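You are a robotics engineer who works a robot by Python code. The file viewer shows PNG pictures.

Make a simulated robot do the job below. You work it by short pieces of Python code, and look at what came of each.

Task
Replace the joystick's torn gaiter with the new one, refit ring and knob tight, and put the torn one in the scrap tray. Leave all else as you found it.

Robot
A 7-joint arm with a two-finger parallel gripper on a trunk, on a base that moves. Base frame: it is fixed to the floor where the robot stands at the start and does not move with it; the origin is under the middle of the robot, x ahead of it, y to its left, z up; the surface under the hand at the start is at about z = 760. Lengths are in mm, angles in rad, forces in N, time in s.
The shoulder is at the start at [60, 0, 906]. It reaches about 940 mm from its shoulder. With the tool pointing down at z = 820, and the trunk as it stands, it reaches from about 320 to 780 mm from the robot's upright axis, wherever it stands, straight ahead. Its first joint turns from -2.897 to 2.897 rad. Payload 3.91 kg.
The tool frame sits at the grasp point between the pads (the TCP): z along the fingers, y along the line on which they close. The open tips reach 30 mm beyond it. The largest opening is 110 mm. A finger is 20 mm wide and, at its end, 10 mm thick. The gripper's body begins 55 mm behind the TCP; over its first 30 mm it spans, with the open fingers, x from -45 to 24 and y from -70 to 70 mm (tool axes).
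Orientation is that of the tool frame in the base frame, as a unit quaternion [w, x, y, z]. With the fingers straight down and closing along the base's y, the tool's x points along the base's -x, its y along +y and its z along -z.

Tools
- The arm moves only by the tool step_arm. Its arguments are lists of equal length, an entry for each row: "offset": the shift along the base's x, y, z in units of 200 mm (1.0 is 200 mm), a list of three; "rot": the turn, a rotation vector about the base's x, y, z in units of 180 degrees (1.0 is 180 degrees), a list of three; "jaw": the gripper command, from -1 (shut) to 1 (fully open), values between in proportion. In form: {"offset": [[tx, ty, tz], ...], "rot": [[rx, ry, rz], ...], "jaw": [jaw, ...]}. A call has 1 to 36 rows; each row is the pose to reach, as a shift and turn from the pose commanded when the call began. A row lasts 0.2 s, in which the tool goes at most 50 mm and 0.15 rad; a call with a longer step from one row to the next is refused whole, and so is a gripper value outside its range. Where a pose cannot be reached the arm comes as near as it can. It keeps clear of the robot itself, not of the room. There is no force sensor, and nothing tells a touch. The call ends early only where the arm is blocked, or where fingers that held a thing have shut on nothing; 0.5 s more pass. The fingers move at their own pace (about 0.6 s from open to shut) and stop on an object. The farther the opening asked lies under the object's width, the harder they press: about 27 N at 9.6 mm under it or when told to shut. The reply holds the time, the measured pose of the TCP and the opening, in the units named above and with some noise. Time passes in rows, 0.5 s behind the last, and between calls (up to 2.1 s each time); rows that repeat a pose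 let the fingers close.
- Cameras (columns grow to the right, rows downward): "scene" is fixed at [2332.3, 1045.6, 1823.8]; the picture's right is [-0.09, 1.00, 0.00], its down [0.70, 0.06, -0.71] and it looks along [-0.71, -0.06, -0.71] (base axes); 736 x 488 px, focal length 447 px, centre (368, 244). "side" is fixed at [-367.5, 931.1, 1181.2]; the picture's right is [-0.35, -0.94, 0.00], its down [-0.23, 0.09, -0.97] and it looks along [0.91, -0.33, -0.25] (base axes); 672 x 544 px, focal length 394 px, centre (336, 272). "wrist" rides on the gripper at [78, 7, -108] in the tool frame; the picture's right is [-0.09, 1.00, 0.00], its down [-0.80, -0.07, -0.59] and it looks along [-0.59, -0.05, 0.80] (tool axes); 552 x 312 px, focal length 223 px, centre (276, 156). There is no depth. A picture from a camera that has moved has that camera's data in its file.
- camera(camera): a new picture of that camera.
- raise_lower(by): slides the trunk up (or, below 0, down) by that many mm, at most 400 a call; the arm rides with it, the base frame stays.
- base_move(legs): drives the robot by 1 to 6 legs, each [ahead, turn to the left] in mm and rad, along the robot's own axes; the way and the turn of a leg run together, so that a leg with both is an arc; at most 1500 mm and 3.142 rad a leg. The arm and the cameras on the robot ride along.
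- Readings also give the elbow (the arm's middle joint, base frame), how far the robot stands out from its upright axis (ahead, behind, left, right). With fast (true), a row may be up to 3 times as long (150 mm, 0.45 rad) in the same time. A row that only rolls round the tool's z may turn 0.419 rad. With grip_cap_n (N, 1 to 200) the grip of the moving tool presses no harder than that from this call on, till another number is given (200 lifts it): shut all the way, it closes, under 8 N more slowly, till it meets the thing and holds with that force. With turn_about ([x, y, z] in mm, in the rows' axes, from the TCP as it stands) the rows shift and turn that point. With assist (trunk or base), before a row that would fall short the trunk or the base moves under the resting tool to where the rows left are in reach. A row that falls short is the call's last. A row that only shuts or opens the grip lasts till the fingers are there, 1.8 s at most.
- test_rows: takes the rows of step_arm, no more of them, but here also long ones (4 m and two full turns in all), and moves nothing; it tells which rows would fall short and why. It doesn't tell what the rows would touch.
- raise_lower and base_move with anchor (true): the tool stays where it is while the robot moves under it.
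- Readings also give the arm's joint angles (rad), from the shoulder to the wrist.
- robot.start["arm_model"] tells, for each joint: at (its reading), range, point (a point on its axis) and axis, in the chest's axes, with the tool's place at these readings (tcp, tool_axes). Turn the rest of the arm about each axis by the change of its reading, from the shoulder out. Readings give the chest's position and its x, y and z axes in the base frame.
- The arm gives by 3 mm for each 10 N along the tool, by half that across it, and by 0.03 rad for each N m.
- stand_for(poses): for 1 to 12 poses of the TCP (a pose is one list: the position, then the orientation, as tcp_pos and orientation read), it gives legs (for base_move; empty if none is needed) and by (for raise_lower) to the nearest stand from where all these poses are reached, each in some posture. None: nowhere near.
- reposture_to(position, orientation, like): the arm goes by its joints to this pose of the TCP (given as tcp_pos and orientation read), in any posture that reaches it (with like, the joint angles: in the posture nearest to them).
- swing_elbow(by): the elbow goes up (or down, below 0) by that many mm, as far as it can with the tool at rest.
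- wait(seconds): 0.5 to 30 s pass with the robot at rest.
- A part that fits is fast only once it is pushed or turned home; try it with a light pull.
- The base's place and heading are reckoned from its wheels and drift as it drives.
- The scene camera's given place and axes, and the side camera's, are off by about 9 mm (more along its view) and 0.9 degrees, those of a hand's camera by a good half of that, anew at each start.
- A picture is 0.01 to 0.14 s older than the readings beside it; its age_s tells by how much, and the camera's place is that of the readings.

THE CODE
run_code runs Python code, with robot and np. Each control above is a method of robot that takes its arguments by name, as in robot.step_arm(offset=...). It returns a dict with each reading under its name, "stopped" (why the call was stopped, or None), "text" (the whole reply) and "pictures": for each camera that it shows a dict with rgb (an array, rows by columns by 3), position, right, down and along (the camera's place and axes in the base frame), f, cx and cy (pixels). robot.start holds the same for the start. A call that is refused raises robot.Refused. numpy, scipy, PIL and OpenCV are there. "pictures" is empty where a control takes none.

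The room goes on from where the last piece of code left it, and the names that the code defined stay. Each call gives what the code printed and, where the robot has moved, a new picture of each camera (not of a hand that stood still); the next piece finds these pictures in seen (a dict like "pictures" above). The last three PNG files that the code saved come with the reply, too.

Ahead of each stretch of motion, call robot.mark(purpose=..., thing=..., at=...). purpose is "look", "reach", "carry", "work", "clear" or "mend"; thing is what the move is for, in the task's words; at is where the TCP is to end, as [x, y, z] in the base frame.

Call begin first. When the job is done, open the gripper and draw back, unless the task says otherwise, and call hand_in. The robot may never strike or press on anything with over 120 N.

Request:
begin()

```text
The code runs in /workdir/runs/start0.
clock: 0.0
tcp_pos: [384.7, 149.0, 981.6]
orientation: [0.0, -0.001, 1.0, 0.0]
grip_width: 109.8
joint angles: [-0.15, -0.051, 0.272, 2.018, 0.014, 1.173, 0.415]
elbow: [74.9, 13.3, 1287.9]
trunk travel left (down, up): [-351.0, 259.0]
robot x, y, heading: [1.2, -1.8, 0.0]
stands out: [436.0, 250.0, 258.0, 258.0]
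chest position: [0.5, 0.2, 905.0]
chest axes: [[1.0, 0.0, 0.0], [0.0, 1.0, -0.0001], [0.0, 0.0001, 1.0]]
at 0 s; pictures: scene, wrist, side
```

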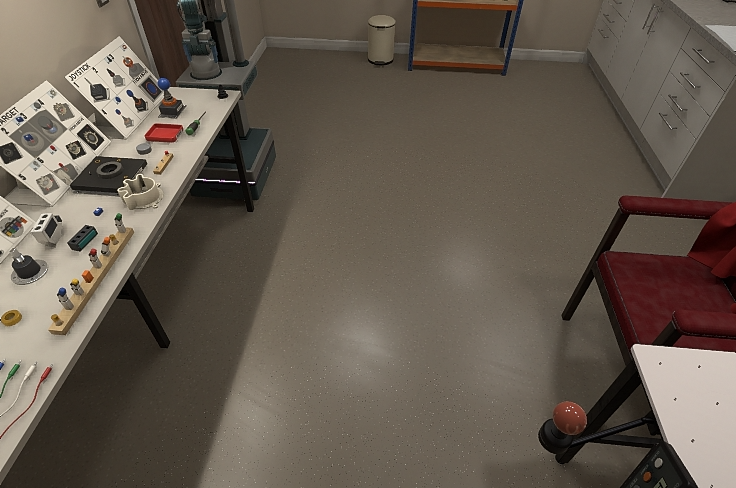

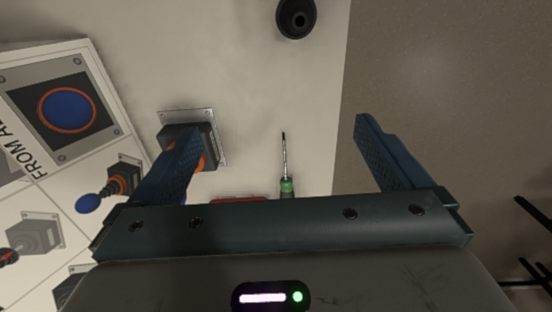

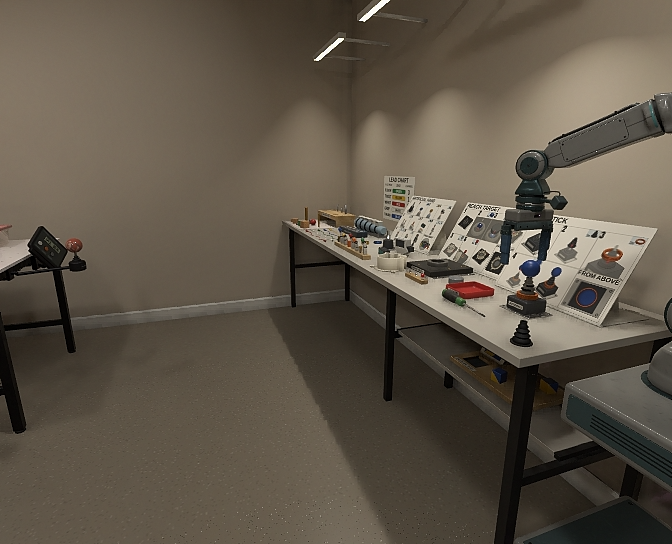

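```python
from PIL import Image
import cv2
print(robot.start.keys())
print(robot.start['arm_model'])
P=robot.start['pictures']
for k,p in P.items():
    print(k,{a:b for a,b in p.items() if a!='rgb'})
def crop(p,box,s,name):
    im=Image.fromarray(p['rgb']).crop(box)
    im=im.resize((int(im.width*s),int(im.height*s)),Image.LANCZOS); im.save(name)
crop(P['side'],(430,190,672,370),5,'a.png')
crop(P['scene'],(50,20,260,190),5,'b.png')
crop(P['wrist'],(0,0,552,312),2.5,'c.png')
```

```text
dict_keys(['stopped', 'text', 'clock', 'tcp_pos', 'orientation', 'grip_width', 'joint angles', 'elbow', 'trunk travel left (down, up)', 'robot x, y, heading', 'stands out', 'chest position', 'chest axes', 'pictures', 'arm_model'])
{'at': [-0.14957, -0.05061, 0.27262, 2.01725, 0.01484, 1.17338, 0.41609], 'range': [[-2.86234, 2.86234], [-1.46608, 2.05949], [-2.56563, 2.56563], [0.03491, 2.56563], [-2.86234, 2.86234], [-2.00713, 2.00713], [-3.00197, 3.00197]], 'point': [[60.0, -0.1, -159.9], [60.0, -0.1, 0.1], [54.3, -1.0, 113.9], [75.4, 12.5, 381.4], [183.0, 60.6, 372.9], [383.7, 149.3, 280.8], [383.7, 149.3, 210.8]], 'axis': [[0.0, 0.0001, -1.0], [-0.149, 0.9888, 0.0001], [-0.0501, -0.0077, 0.9987], [-0.4094, 0.9123, -0.0135], [0.8434, 0.3727, -0.3871], [-0.4042, 0.9147, 0.0001], [0.0, 0.0001, -1.0]], 'slides': [False, False, False, False, False, False, False], 'tcp': [383.7, 149.4, 75.8], 'tool_axes': [[-1.0, 0.0, 0.0], [0.0, 1.0, 0.0001], [0.0, 0.0001, -1.0]]}
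scene {'position': array([2332.3, 1045.6, 1823.8]), 'right': array([-0.0869,  0.9962,  0.    ]), 'down': array([ 0.7033,  0.0614, -0.7082]), 'along': array([-0.7055, -0.0615, -0.706 ]), 'f': 447.3, 'cx': 368.0, 'cy': 244.0, 'age_s': 0.053}
wrist {'position': array([ 306.4,  158.7, 1090.2]), 'right': array([8.830e-02, 9.961e-01, 2.000e-04]), 'down': array([ 0.8015, -0.0712,  0.5938]), 'along': array([ 0.5914, -0.0523, -0.8046]), 'f': 222.9, 'cx': 276.0, 'cy': 156.0, 'age_s': 0.047}
side {'position': array([-367.5,  931.1, 1181.2]), 'right': array([-0.3452, -0.9385,  0.    ]), 'down': array([-0.2318,  0.0853, -0.969 ]), 'along': array([ 0.9094, -0.3345, -0.247 ]), 'f': 393.5, 'cx': 336.0, 'cy': 272.0, 'age_s': 0.047}
at 0 s; pictures: a.png, b.png, c.png
```

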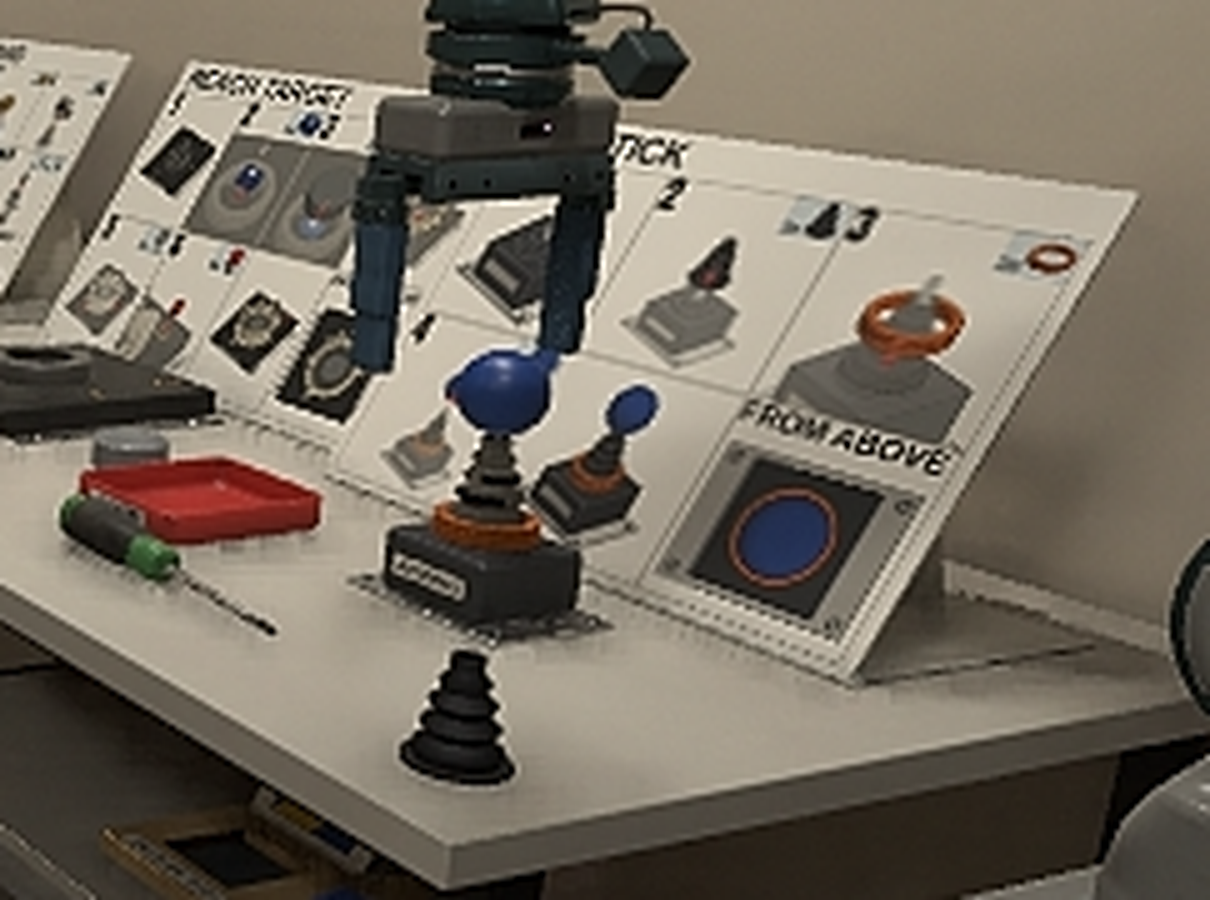

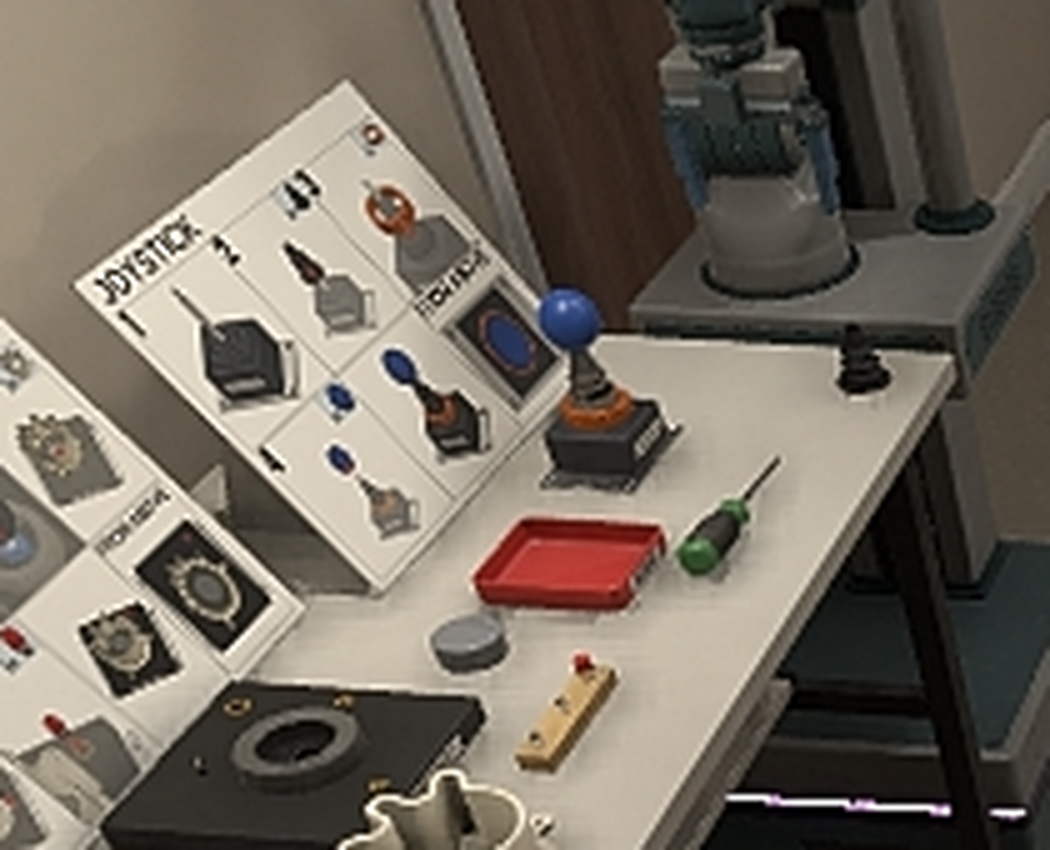

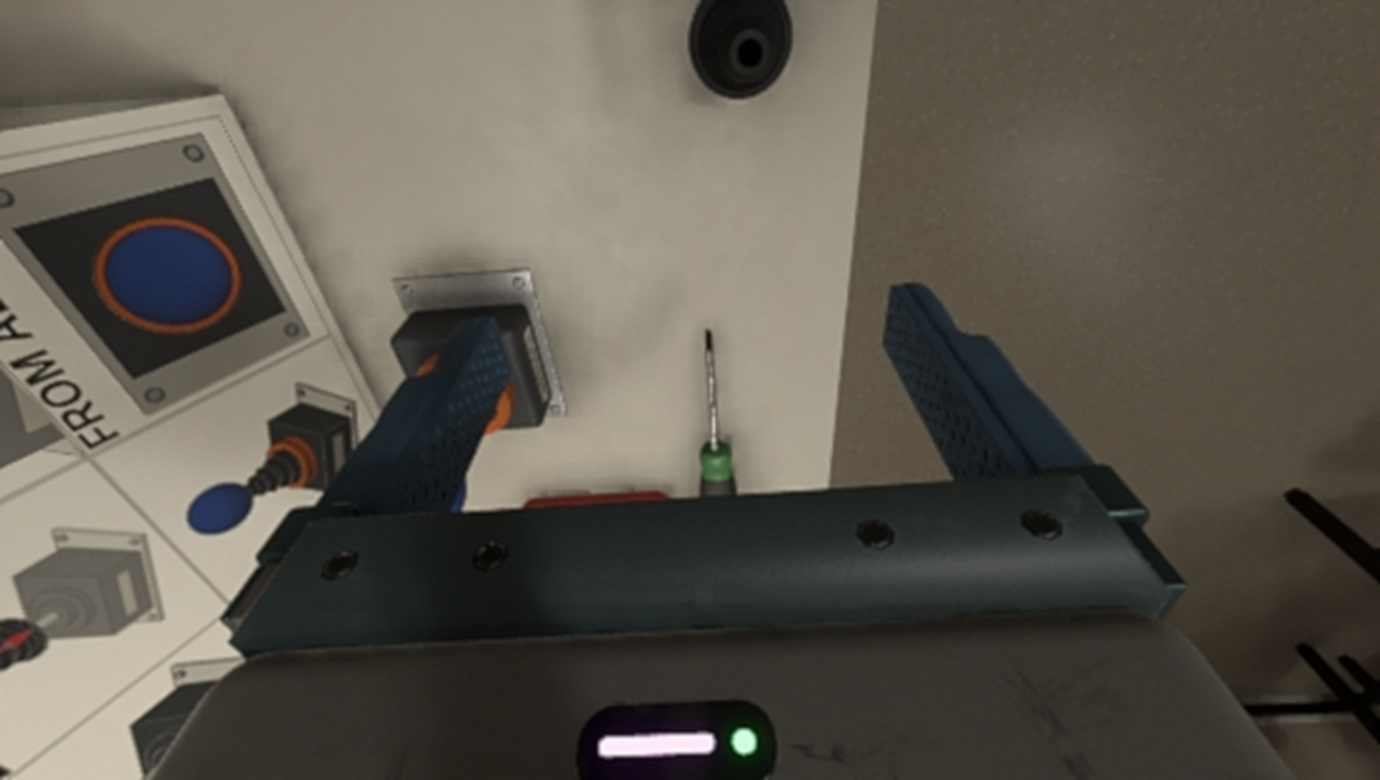

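```python
def ray(p,u,v):
    d=p['along']+p['right']*(u-p['cx'])/p['f']+p['down']*(v-p['cy'])/p['f']
    return np.array(p['position'],float),d/np.linalg.norm(d)
def onz(p,u,v,z):
    o,d=ray(p,u,v); return o+d*(z-o[2])/d[2]
def proj(p,X):
    X=np.asarray(X,float)-p['position']; z=X@p['along']
    return np.stack([p['cx']+p['f']*(X@p['right'])/z,p['cy']+p['f']*(X@p['down'])/z],-1)
def tri(rs):
    A=np.zeros((3,3));b=np.zeros(3)
    for o,d in rs:
        M=np.eye(3)-np.outer(d,d);A+=M;b+=M@o
    X=np.linalg.solve(A,b)
    return X,[np.linalg.norm(np.cross(X-o,d)) for o,d in rs]
def avg(cam,n=6):
    ims=[];
    for i in range(n):
        r=robot.camera(camera=cam); p=r['pictures'][cam]; ims.append(p['rgb'].astype(float))
    p=dict(p); p['rgb']=np.mean(ims,0).round().astype(np.uint8); return p
S0=avg('side');C0=avg('scene');W0=avg('wrist')
r=robot.camera(camera='side'); print(r['text'])
crop(S0,(490,205,665,330),8,'a.png')
crop(C0,(60,30,200,145),9,'b.png')
crop(W0,(0,120,180,312),6,'c.png')
print('knob',tri([ray(S0,430+501/5,190+391/5),ray(C0,50+568/5,20+319/5)]))
print('new top',tri([ray(S0,430+470/5,190+652/5),ray(C0,50+852/5,20+328/5),ray(W0,750/2.5,52/2.5)]))
print('sd tip',tri([ray(S0,430+275/5,190+631/5),ray(C0,50+779/5,20+458/5),ray(W0,708/2.5,330/2.5)]))
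print('corner',tri([ray(S0,430+449/5,190+851/5),ray(C0,50+951/5,20+354/5)]))
```

```text
taken
knob (array([508.3110691 , -20.78096739, 911.55695325]), [np.float64(13.489218497362119), np.float64(13.489218497362012)])
new top (array([333.24756687, 170.85223647, 832.6753354 ]), [np.float64(10.759731156589663), np.float64(16.774650065684057), np.float64(9.6371073616093)])
sd tip (array([493.83425433, 144.23247969, 780.38652043]), [np.float64(10.04318612530818), np.float64(19.447991486052498), np.float64(11.344875643292728)])
corner (array([266.1806324 , 231.89316246, 770.27063907]), [np.float64(17.052224664573504), np.float64(17.052224664573266)])
at 0 s; pictures: a.png, b.png, c.png
```

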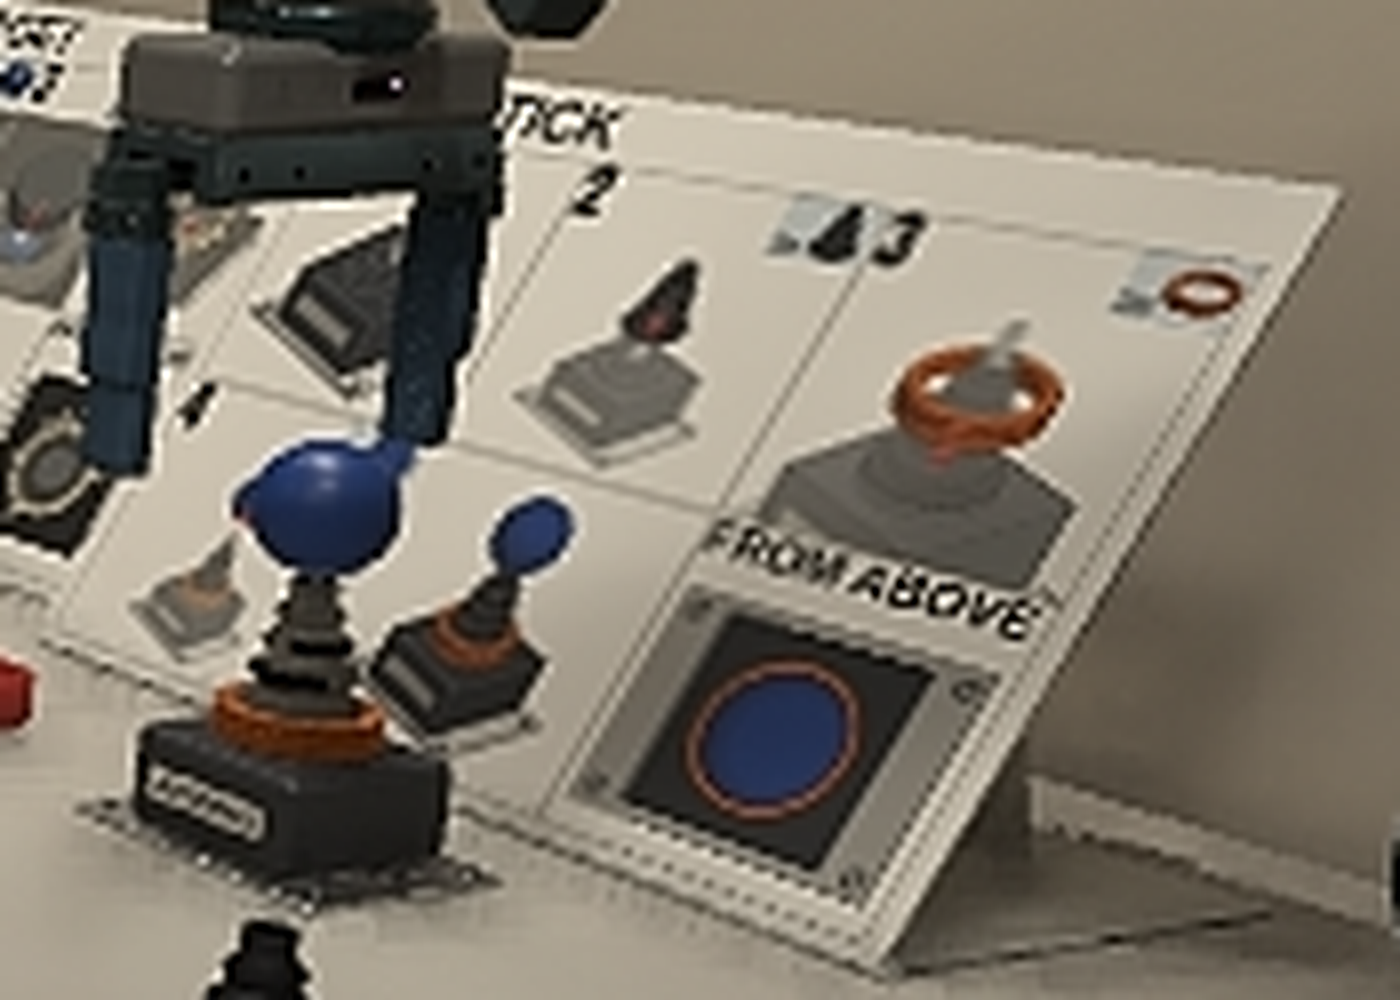

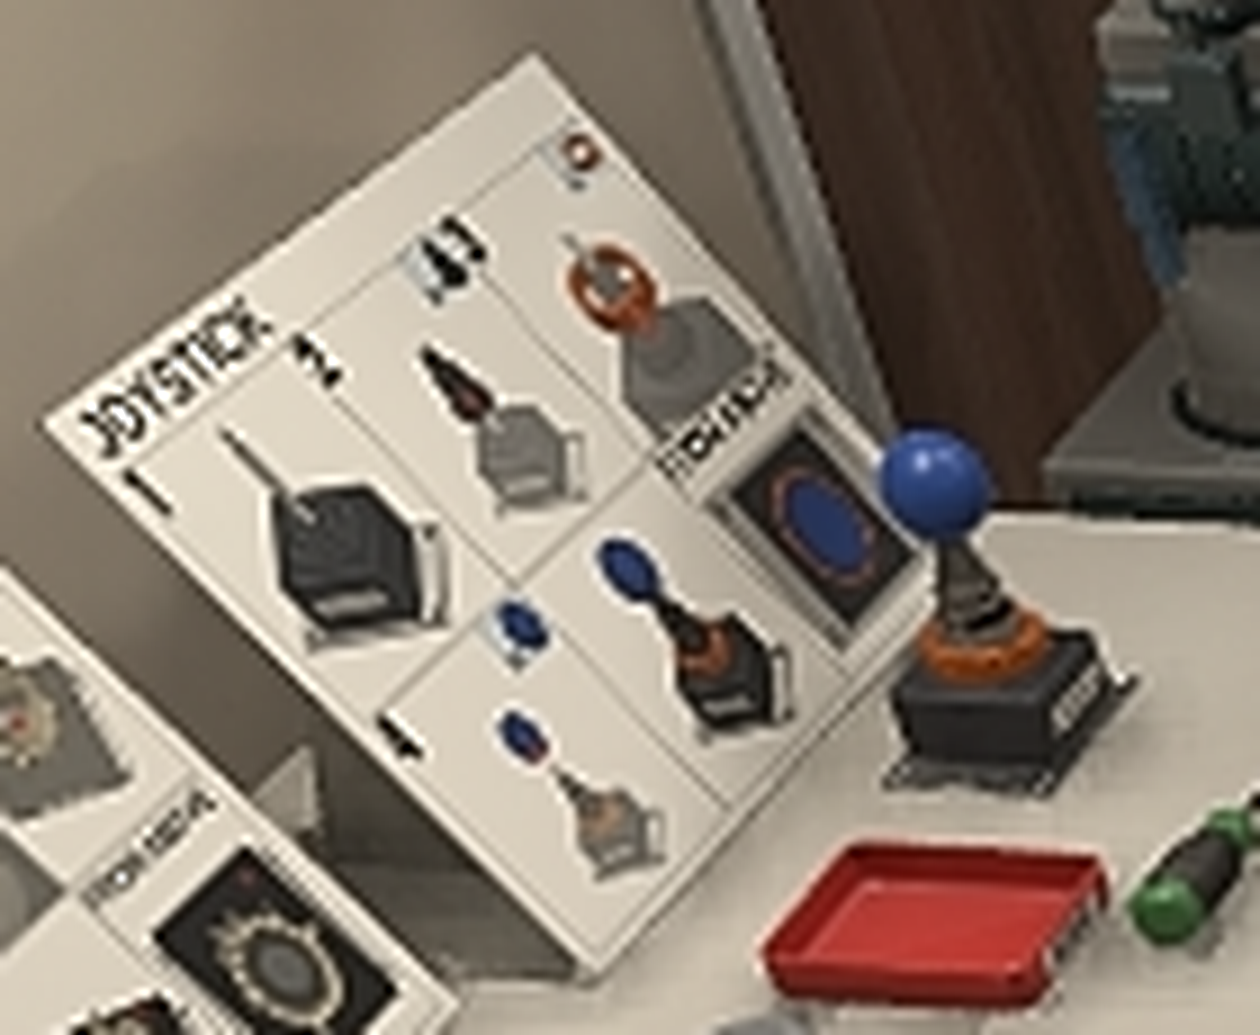

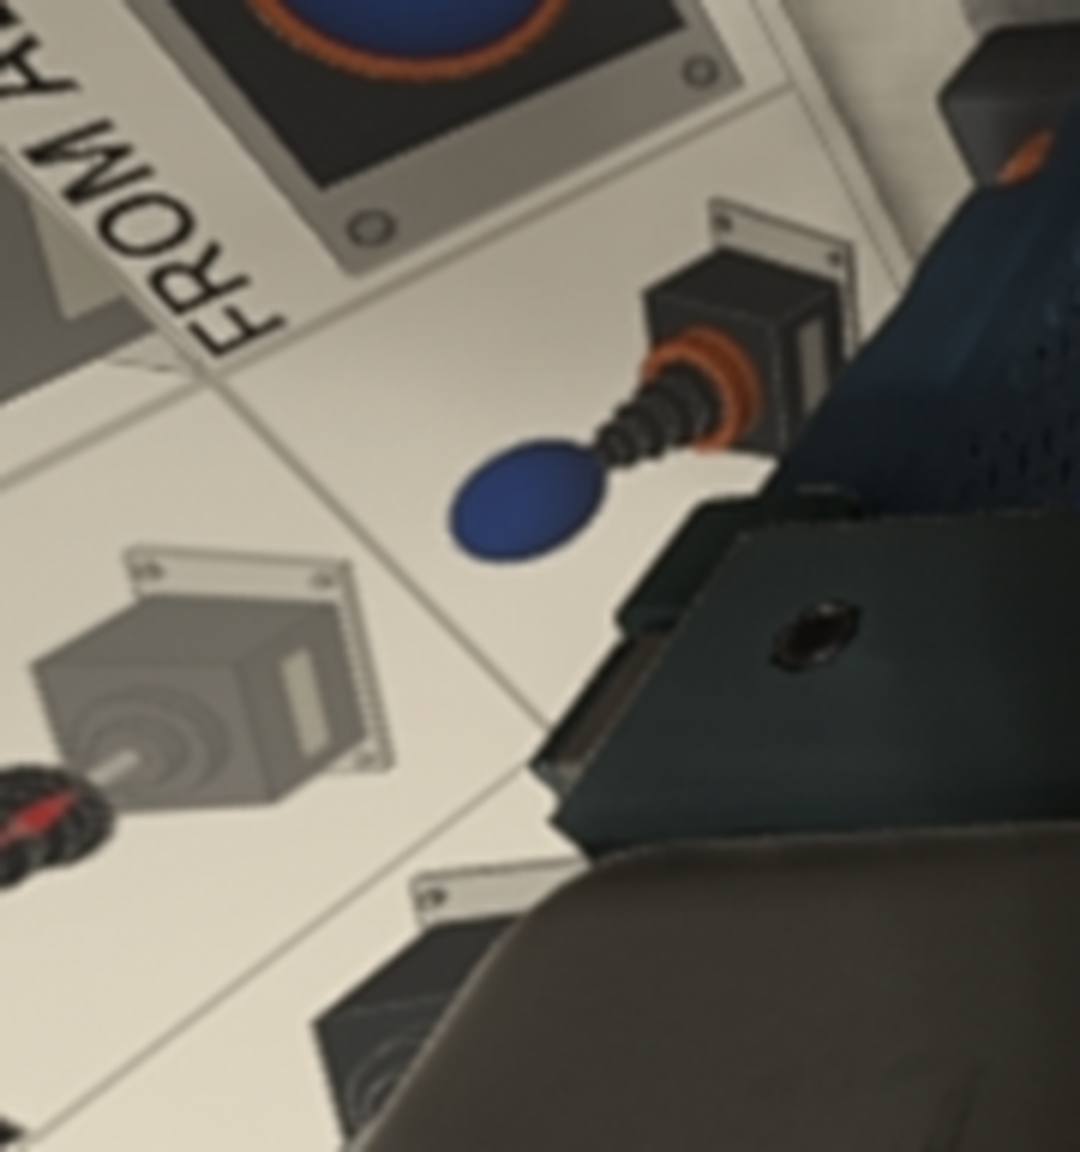

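```python
crop(W0,(140,90,250,190),10,'a.png')
crop(W0,(255,0,345,60),10,'b.png')
crop(S0,(485,250,565,355),10,'c.png')
for n,(u,v) in dict(c1=(393,279),c2=(529,268),c3=(566,414),newc=(740,42),sd=(708,330),board=(340,335),tray=(525,500),tray2=(668,493),edge=(877,2),edge2=(831,485)).items():
    print(n,onz(W0,u/2.5,v/2.5,762).round(1))
print(proj(S0,[384.7,149+60,951.6]),proj(S0,[384.7,149-60,951.6]), (490+115/8,205+470/8),(490+415/8,205+440/8))
```

```text
c1 [443.2 -43.6 762. ]
c2 [443.5  44.8 762. ]
c3 [561.8  42.  762. ]
newc [334.  181.5 762. ]
sd [498.3 154.  762. ]
board [480.1 -96.3 762. ]
tray [651.8 -13.8 762. ]
tray2 [654.1 109.2 762. ]
edge [323.4 248.  762. ]
edge2 [656.6 246.2 762. ]
[503.4586529  266.60299283] [540.22757866 262.87542545] (504.375, 263.75) (541.875, 260.0)
at 0 s; pictures: a.png, b.png, c.png
```

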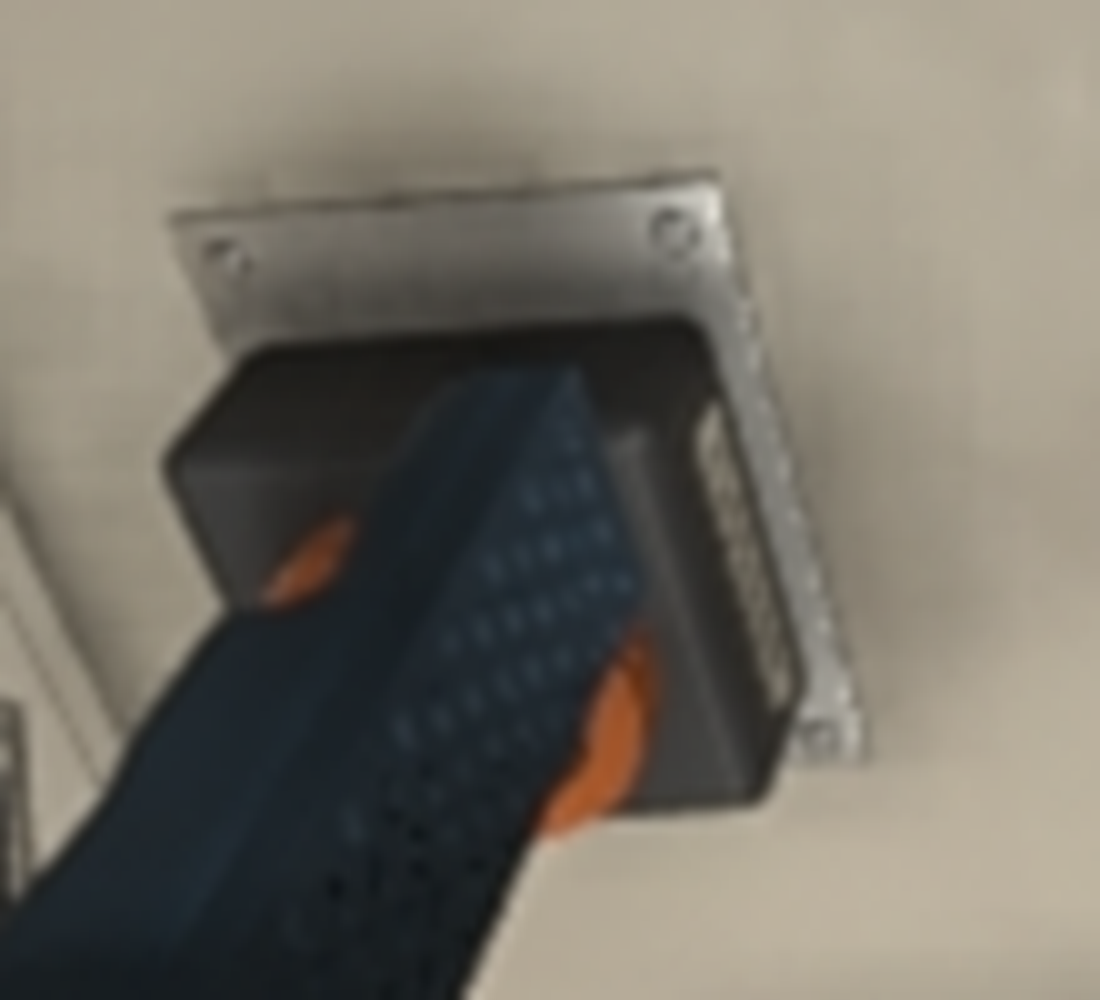

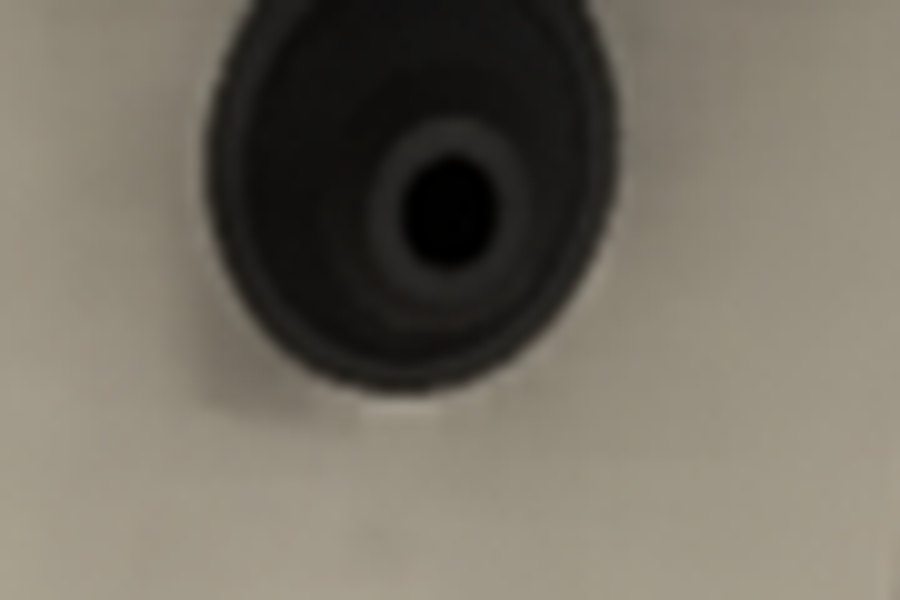

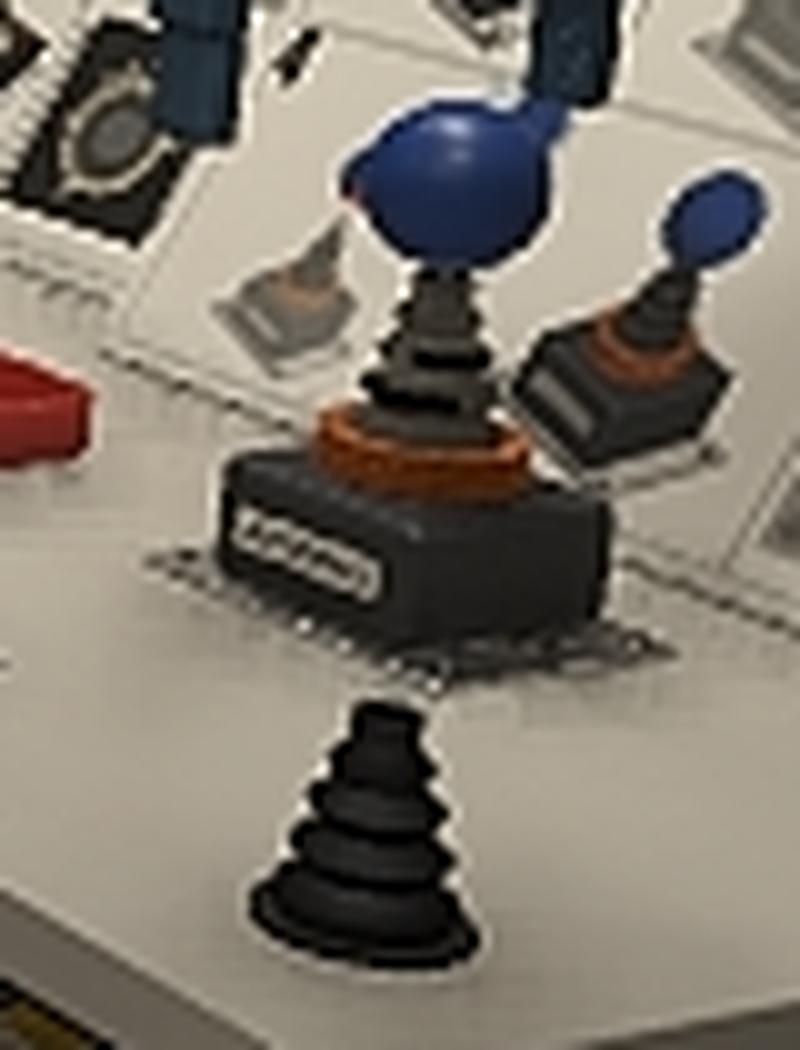

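```python
from scipy.spatial.transform import Rotation as Rot
R0=np.array([[-1,0,0],[0,1,0],[0,0,-1.]])
def q2R(q): return Rot.from_quat([q[1],q[2],q[3],q[0]]).as_matrix()
def yaw_of(r):
    M=q2R(r['orientation'])@R0.T
    return np.degrees(np.arctan2(M[1,0],M[0,0])), np.degrees(M[:2,2])
cmd=dict(p=np.array([384.5,149.2,981.2]),yaw=0.0,jaw=1.0)
def J(w): return float(np.clip(w/55-1,-1,1))
last=robot.start
def rep(r):
    y,t=yaw_of(r)
    print('t',r['clock'],'tcp',np.round(r['tcp_pos'],1),'cmd',cmd['p'].round(1),'yaw %.1f (cmd %.1f)'%(y,cmd['yaw']),'tilt',t.round(2),'w',r['grip_width'],'q',r['joint angles'],'stopped',r['stopped'])
def send(rows,**kw):
    # rows: (pos, yaw_deg, jaw) absolute
    global last
    off=[((np.array(p)-cmd['p'])/200).tolist() for p,y,j in rows]
    rot=[]
    for p,y,j in rows:
        d=(y-cmd['yaw']+180)%360-180
        rot.append([0,0,d/180])
    r=robot.step_arm(offset=off,rot=rot,jaw=[float(j) for p,y,j in rows],**kw)
    cmd.update(p=np.array(rows[-1][0],float),yaw=float(rows[-1][1]),jaw=float(rows[-1][2]))
    last=r; rep(r)
    if r['stopped']: print(r['text'])
    return r
def line(p,yaw=None,jaw=None,v=35,w=8.0,start=None,n=None):
    p0,y0,j0=start if start else (cmd['p'],cmd['yaw'],cmd['jaw'])
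    p0=np.array(p0,float);p=np.array(p,float); yaw=y0 if yaw is None else yaw; jaw=j0 if jaw is None else jaw
    n=n or int(max(1,np.ceil(np.linalg.norm(p-p0)/v),np.ceil(abs(yaw-y0)/w)))
    return [(p0+(p-p0)*k/n,y0+(yaw-y0)*k/n,j0+(jaw-j0)*k/n) for k in range(1,n+1)]
views=[dict(p=W0,r=robot.start,cmd=dict(cmd))]
def snap(n=4):
    p=avg('wrist',n); views.append(dict(p=p,r=last,cmd=dict(cmd))); print('view',len(views)-1); return p
robot.mark(purpose='reach',thing='knob',at=[502,-1,900])
r=send(line([488,12,990],-45,J(100),v=30))
print(r['text'])
W1=snap(); crop(W1,(0,0,552,312),2.8,'a.png')
```

```text
t 1.7 tcp [488.1  13.2 989.6] cmd [488.  12. 990.] yaw -44.9 (cmd -45.0) tilt [0. 0.] w 100.2 q [0.037, 0.133, 0.072, 1.787, -0.009, 1.222, 0.82] stopped None
clock: 1.7
tcp_pos: [488.1, 13.2, 989.6]
orientation: [0.0, 0.382, 0.924, 0.0]
grip_width: 100.2
joint angles: [0.037, 0.133, 0.072, 1.787, -0.009, 1.222, 0.82]
elbow: [145.9, -2.6, 1277.1]
joints allow a turn about the tool's z of: [2.094, -3.84]
trunk travel left (down, up): [-351.0, 259.0]
robot x, y, heading: [1.2, -1.8, 0.0]
stands out: [546.0, 250.0, 258.0, 258.0]
chest position: [0.5, 0.4, 905.0]
chest axes: [[1.0, -0.0001, 0.0], [0.0001, 1.0, -0.0003], [0.0, 0.0003, 1.0]]
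view 1
at 2 s; pictures: scene, wrist, side, a.png
```

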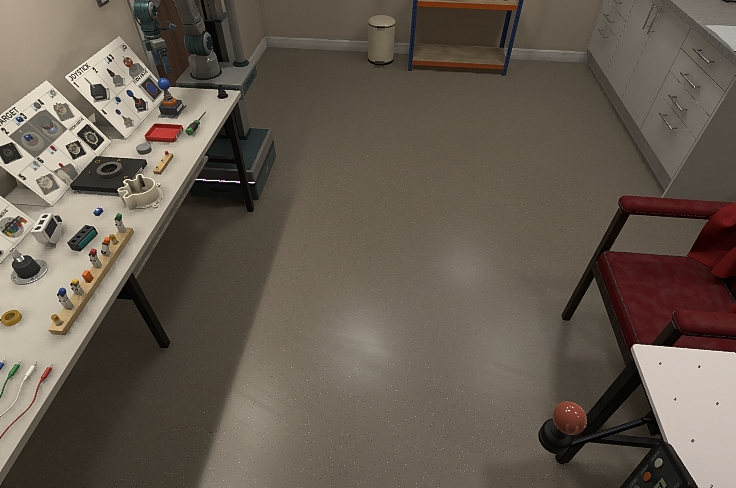

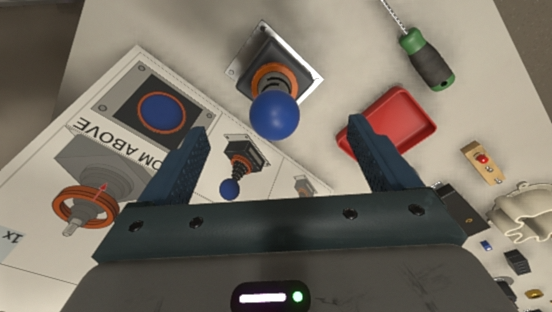

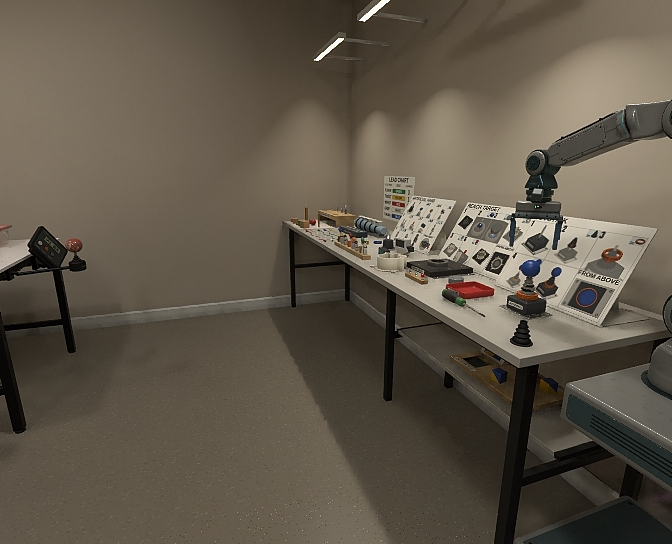

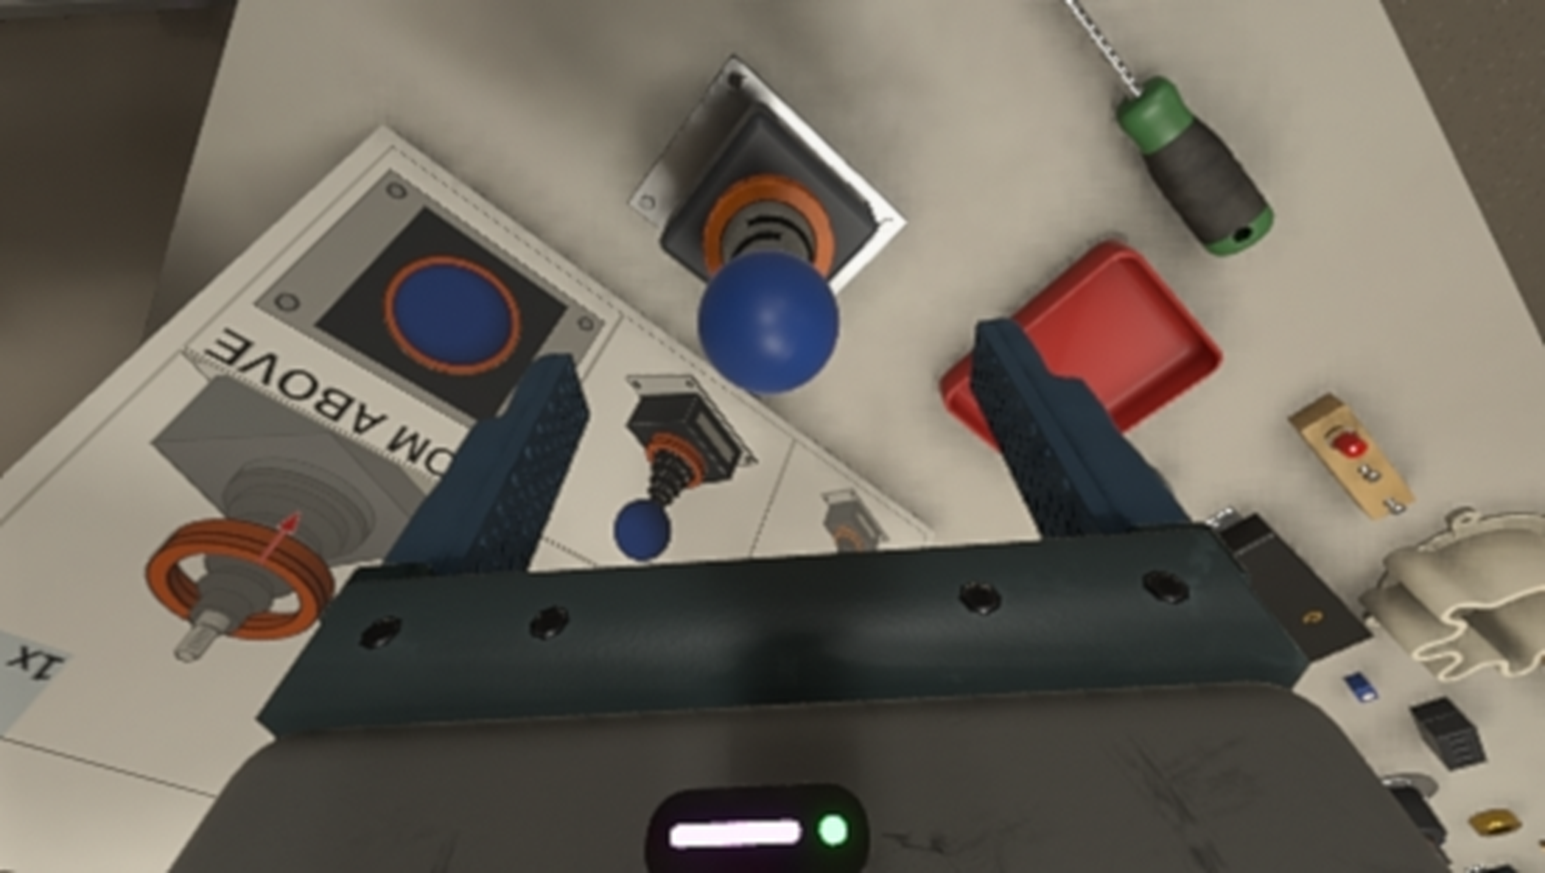

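```python
crop(W1,(30,120,170,250),8,'a.png')
crop(W1,(210,10,340,150),8,'b.png')
S1=avg('side')
crop(S1,(485,190,665,330),8,'c.png')
```

```text
at 2 s; pictures: a.png, b.png, c.png
```

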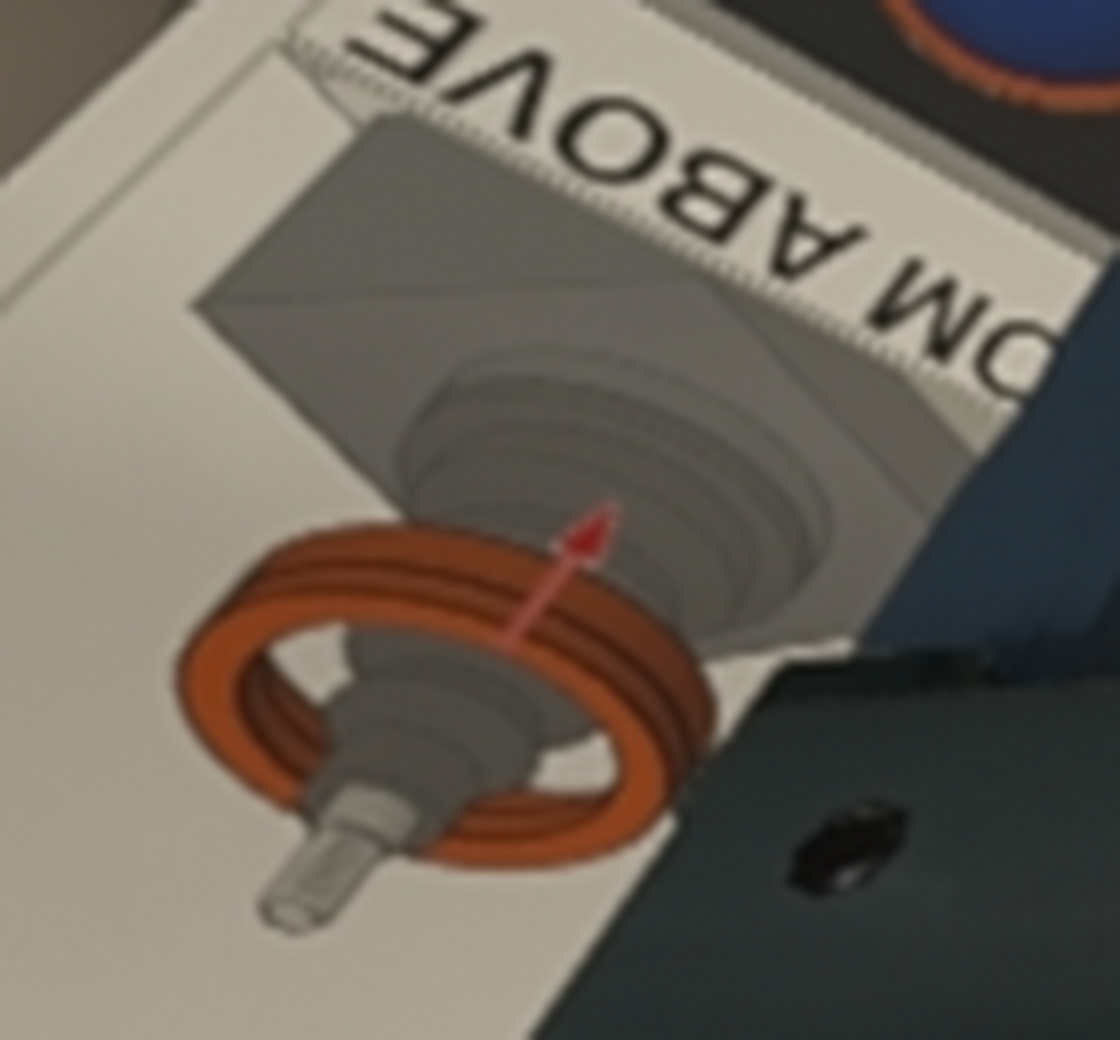

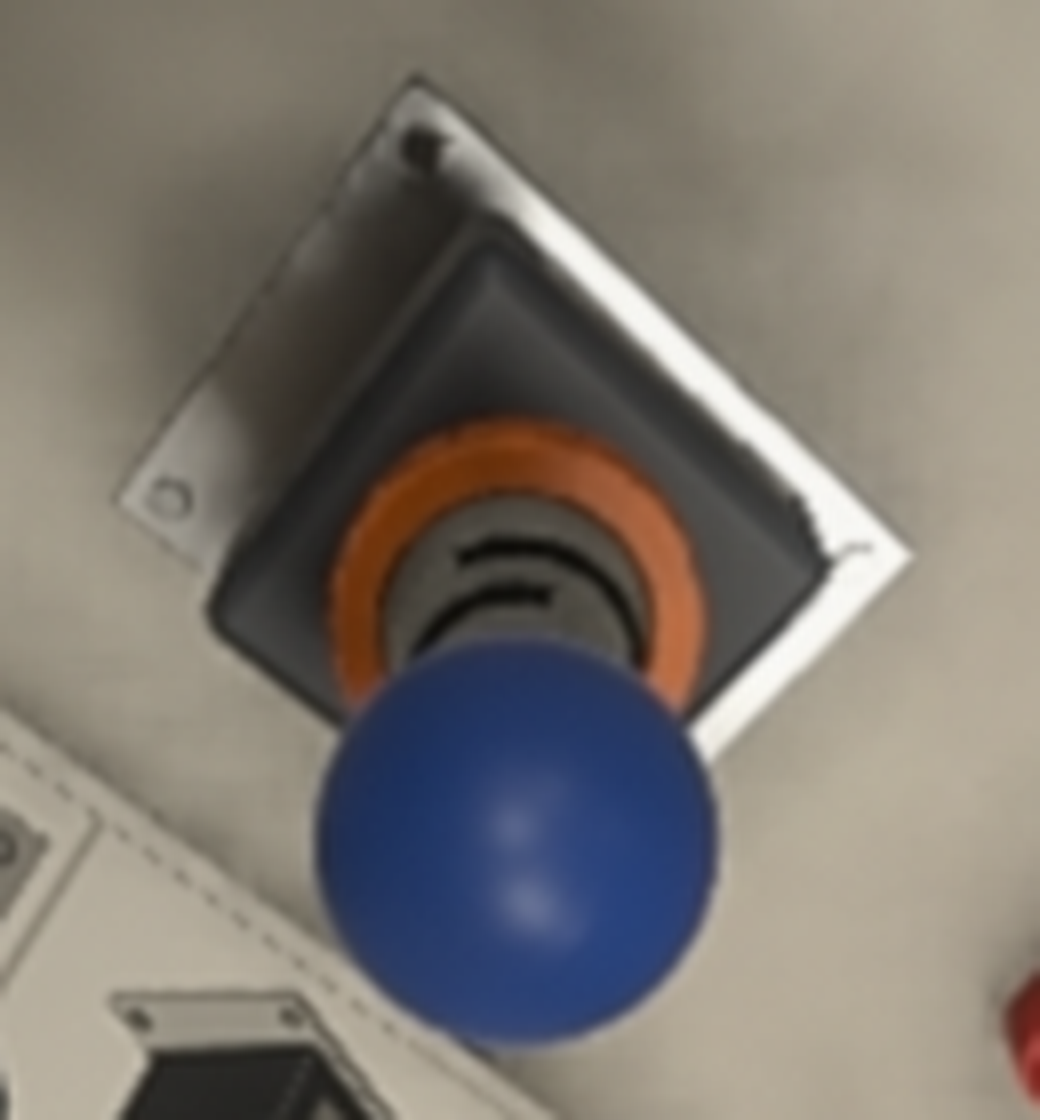

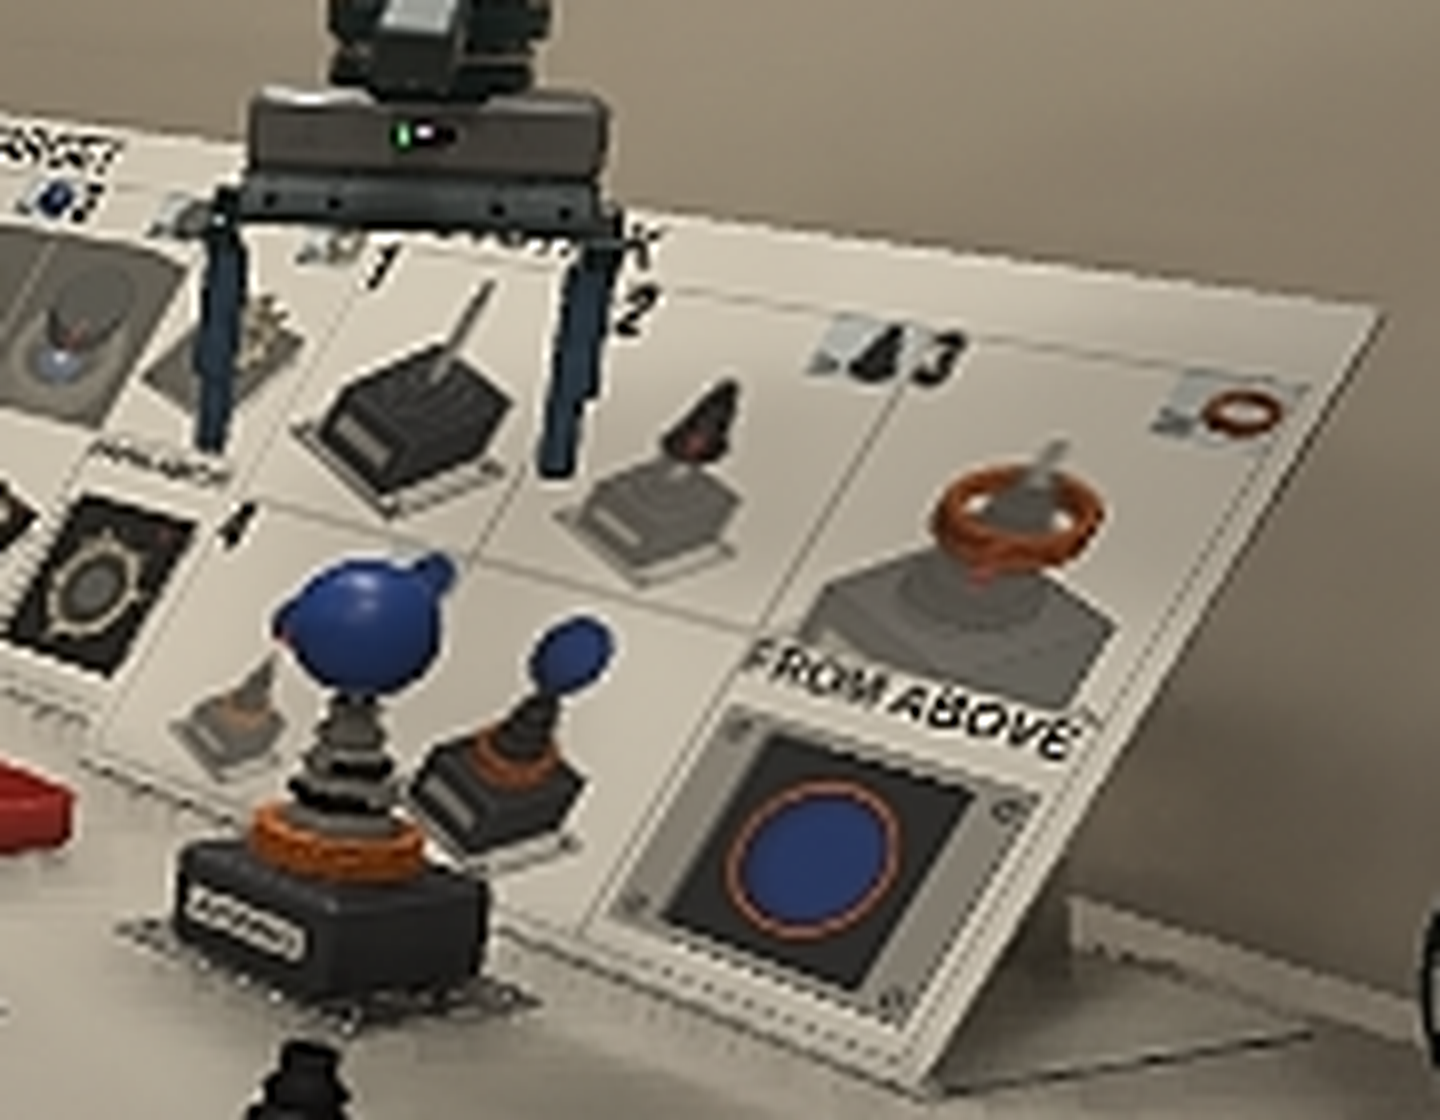

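```python
from scipy.ndimage import map_coordinates, gaussian_filter1d
from scipy.optimize import least_squares
def sphere_fit(p,u,v,rad,ang=None,span=5):
    im=p['rgb'].astype(float)
    m=(im[...,2]-im[...,0])/(im[...,2]+im[...,0]+20)
    pts=[]
    for a in (ang if ang is not None else np.arange(0,360,5)):
        a=np.radians(a); s=np.arange(rad-span,rad+span,0.1)
        co=[v+s*np.sin(a),u+s*np.cos(a)]
        pr=map_coordinates(m,co,order=1)
        g=gaussian_filter1d(pr,4,order=1); i=np.argmin(g)
        if g[i]>-0.005: continue
        s=s[i]+np.arange(-2.5,2.51,0.1); co=[v+s*np.sin(a),u+s*np.cos(a)]
        c=np.stack([map_coordinates(im[...,k],co,order=1) for k in range(3)],1)
        d=c[-1]-c[0]; t=(c-c[0])@d/(d@d); i=np.argmax(t>0.5)
        pts.append((co[1][i],co[0][i]))
    pts=np.array(pts)
    D=np.array([ray(p,*q)[1] for q in pts])
    def f(x): return (np.arccos(D@ray(p,x[0],x[1])[1])-x[2])*p['f']
    s=least_squares(f,[u,v,rad/p['f']],loss='soft_l1',f_scale=0.2)
    print('sphere',s.x.round(4),'rms',np.std(s.fun).round(2),len(pts))
    return s.x
k1=sphere_fit(W1,274.6,115.5,25.3)
o,d=ray(W1,*k1[:2])
for Rr in (24,25,26): print(Rr,o+d*Rr/np.sin(k1[2]))
obs={}
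obs['c1']={0:(140+17.0,90+21.5),1:(210+113/8,10+499/8)}
obs['c2']={0:(140+72.0,90+17.3),1:(210+416/8,10+72/8)}
obs['c3']={0:(140+86.5,90+75.8),1:(210+914/8,10+555/8)}
obs['s1']={0:(140+22.8,90+25.8),1:(210+170/8,10+498/8)}
for k,o_ in obs.items(): print(k,tri([ray(views[i]['p'],*uv) for i,uv in o_.items()]))
```

```text
sphere [2.740944e+02 1.153031e+02 1.106000e-01] rms 0.39 72
24 [500.1249455   -1.41432767 902.10217861]
25 [502.6509849   -4.51909132 893.97310272]
26 [505.17702429  -7.62385497 885.84402683]
c1 (array([444.57587259, -49.19291714, 756.42989349]), [np.float64(1.8942069586392467), np.float64(1.8942069586392971)])
c2 (array([446.22265718,  40.51883657, 753.50318121]), [np.float64(2.14514553422894), np.float64(2.1451455342290253)])
c3 (array([566.55283199,  38.76392924, 755.56320906]), [np.float64(1.2710364806259913), np.float64(1.271036480625954)])
s1 (array([452.48542036, -42.09277278, 757.29857574]), [np.float64(1.7345313949539285), np.float64(1.7345313949540084)])
at 2 s; pictures: none, as the robot has not moved
```

```python
r=send(line([503,-3,945],-150,J(80),v=30))
W2=snap(); crop(W2,(0,0,552,312),2.8,'a.png')
crop(W2,(190,0,370,170),7,'b.png')
```

```text
t 5.0 tcp [503.1  -2.5 947.2] cmd [503.  -3. 945.] yaw -150.1 (cmd -150.0) tilt [0.19 0.17] w 80.9 q [-0.098, 0.201, -0.119, 1.826, 0.024, 1.119, 2.592] stopped None
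view 2
at 5 s; pictures: scene, wrist, side, a.png, b.png
```

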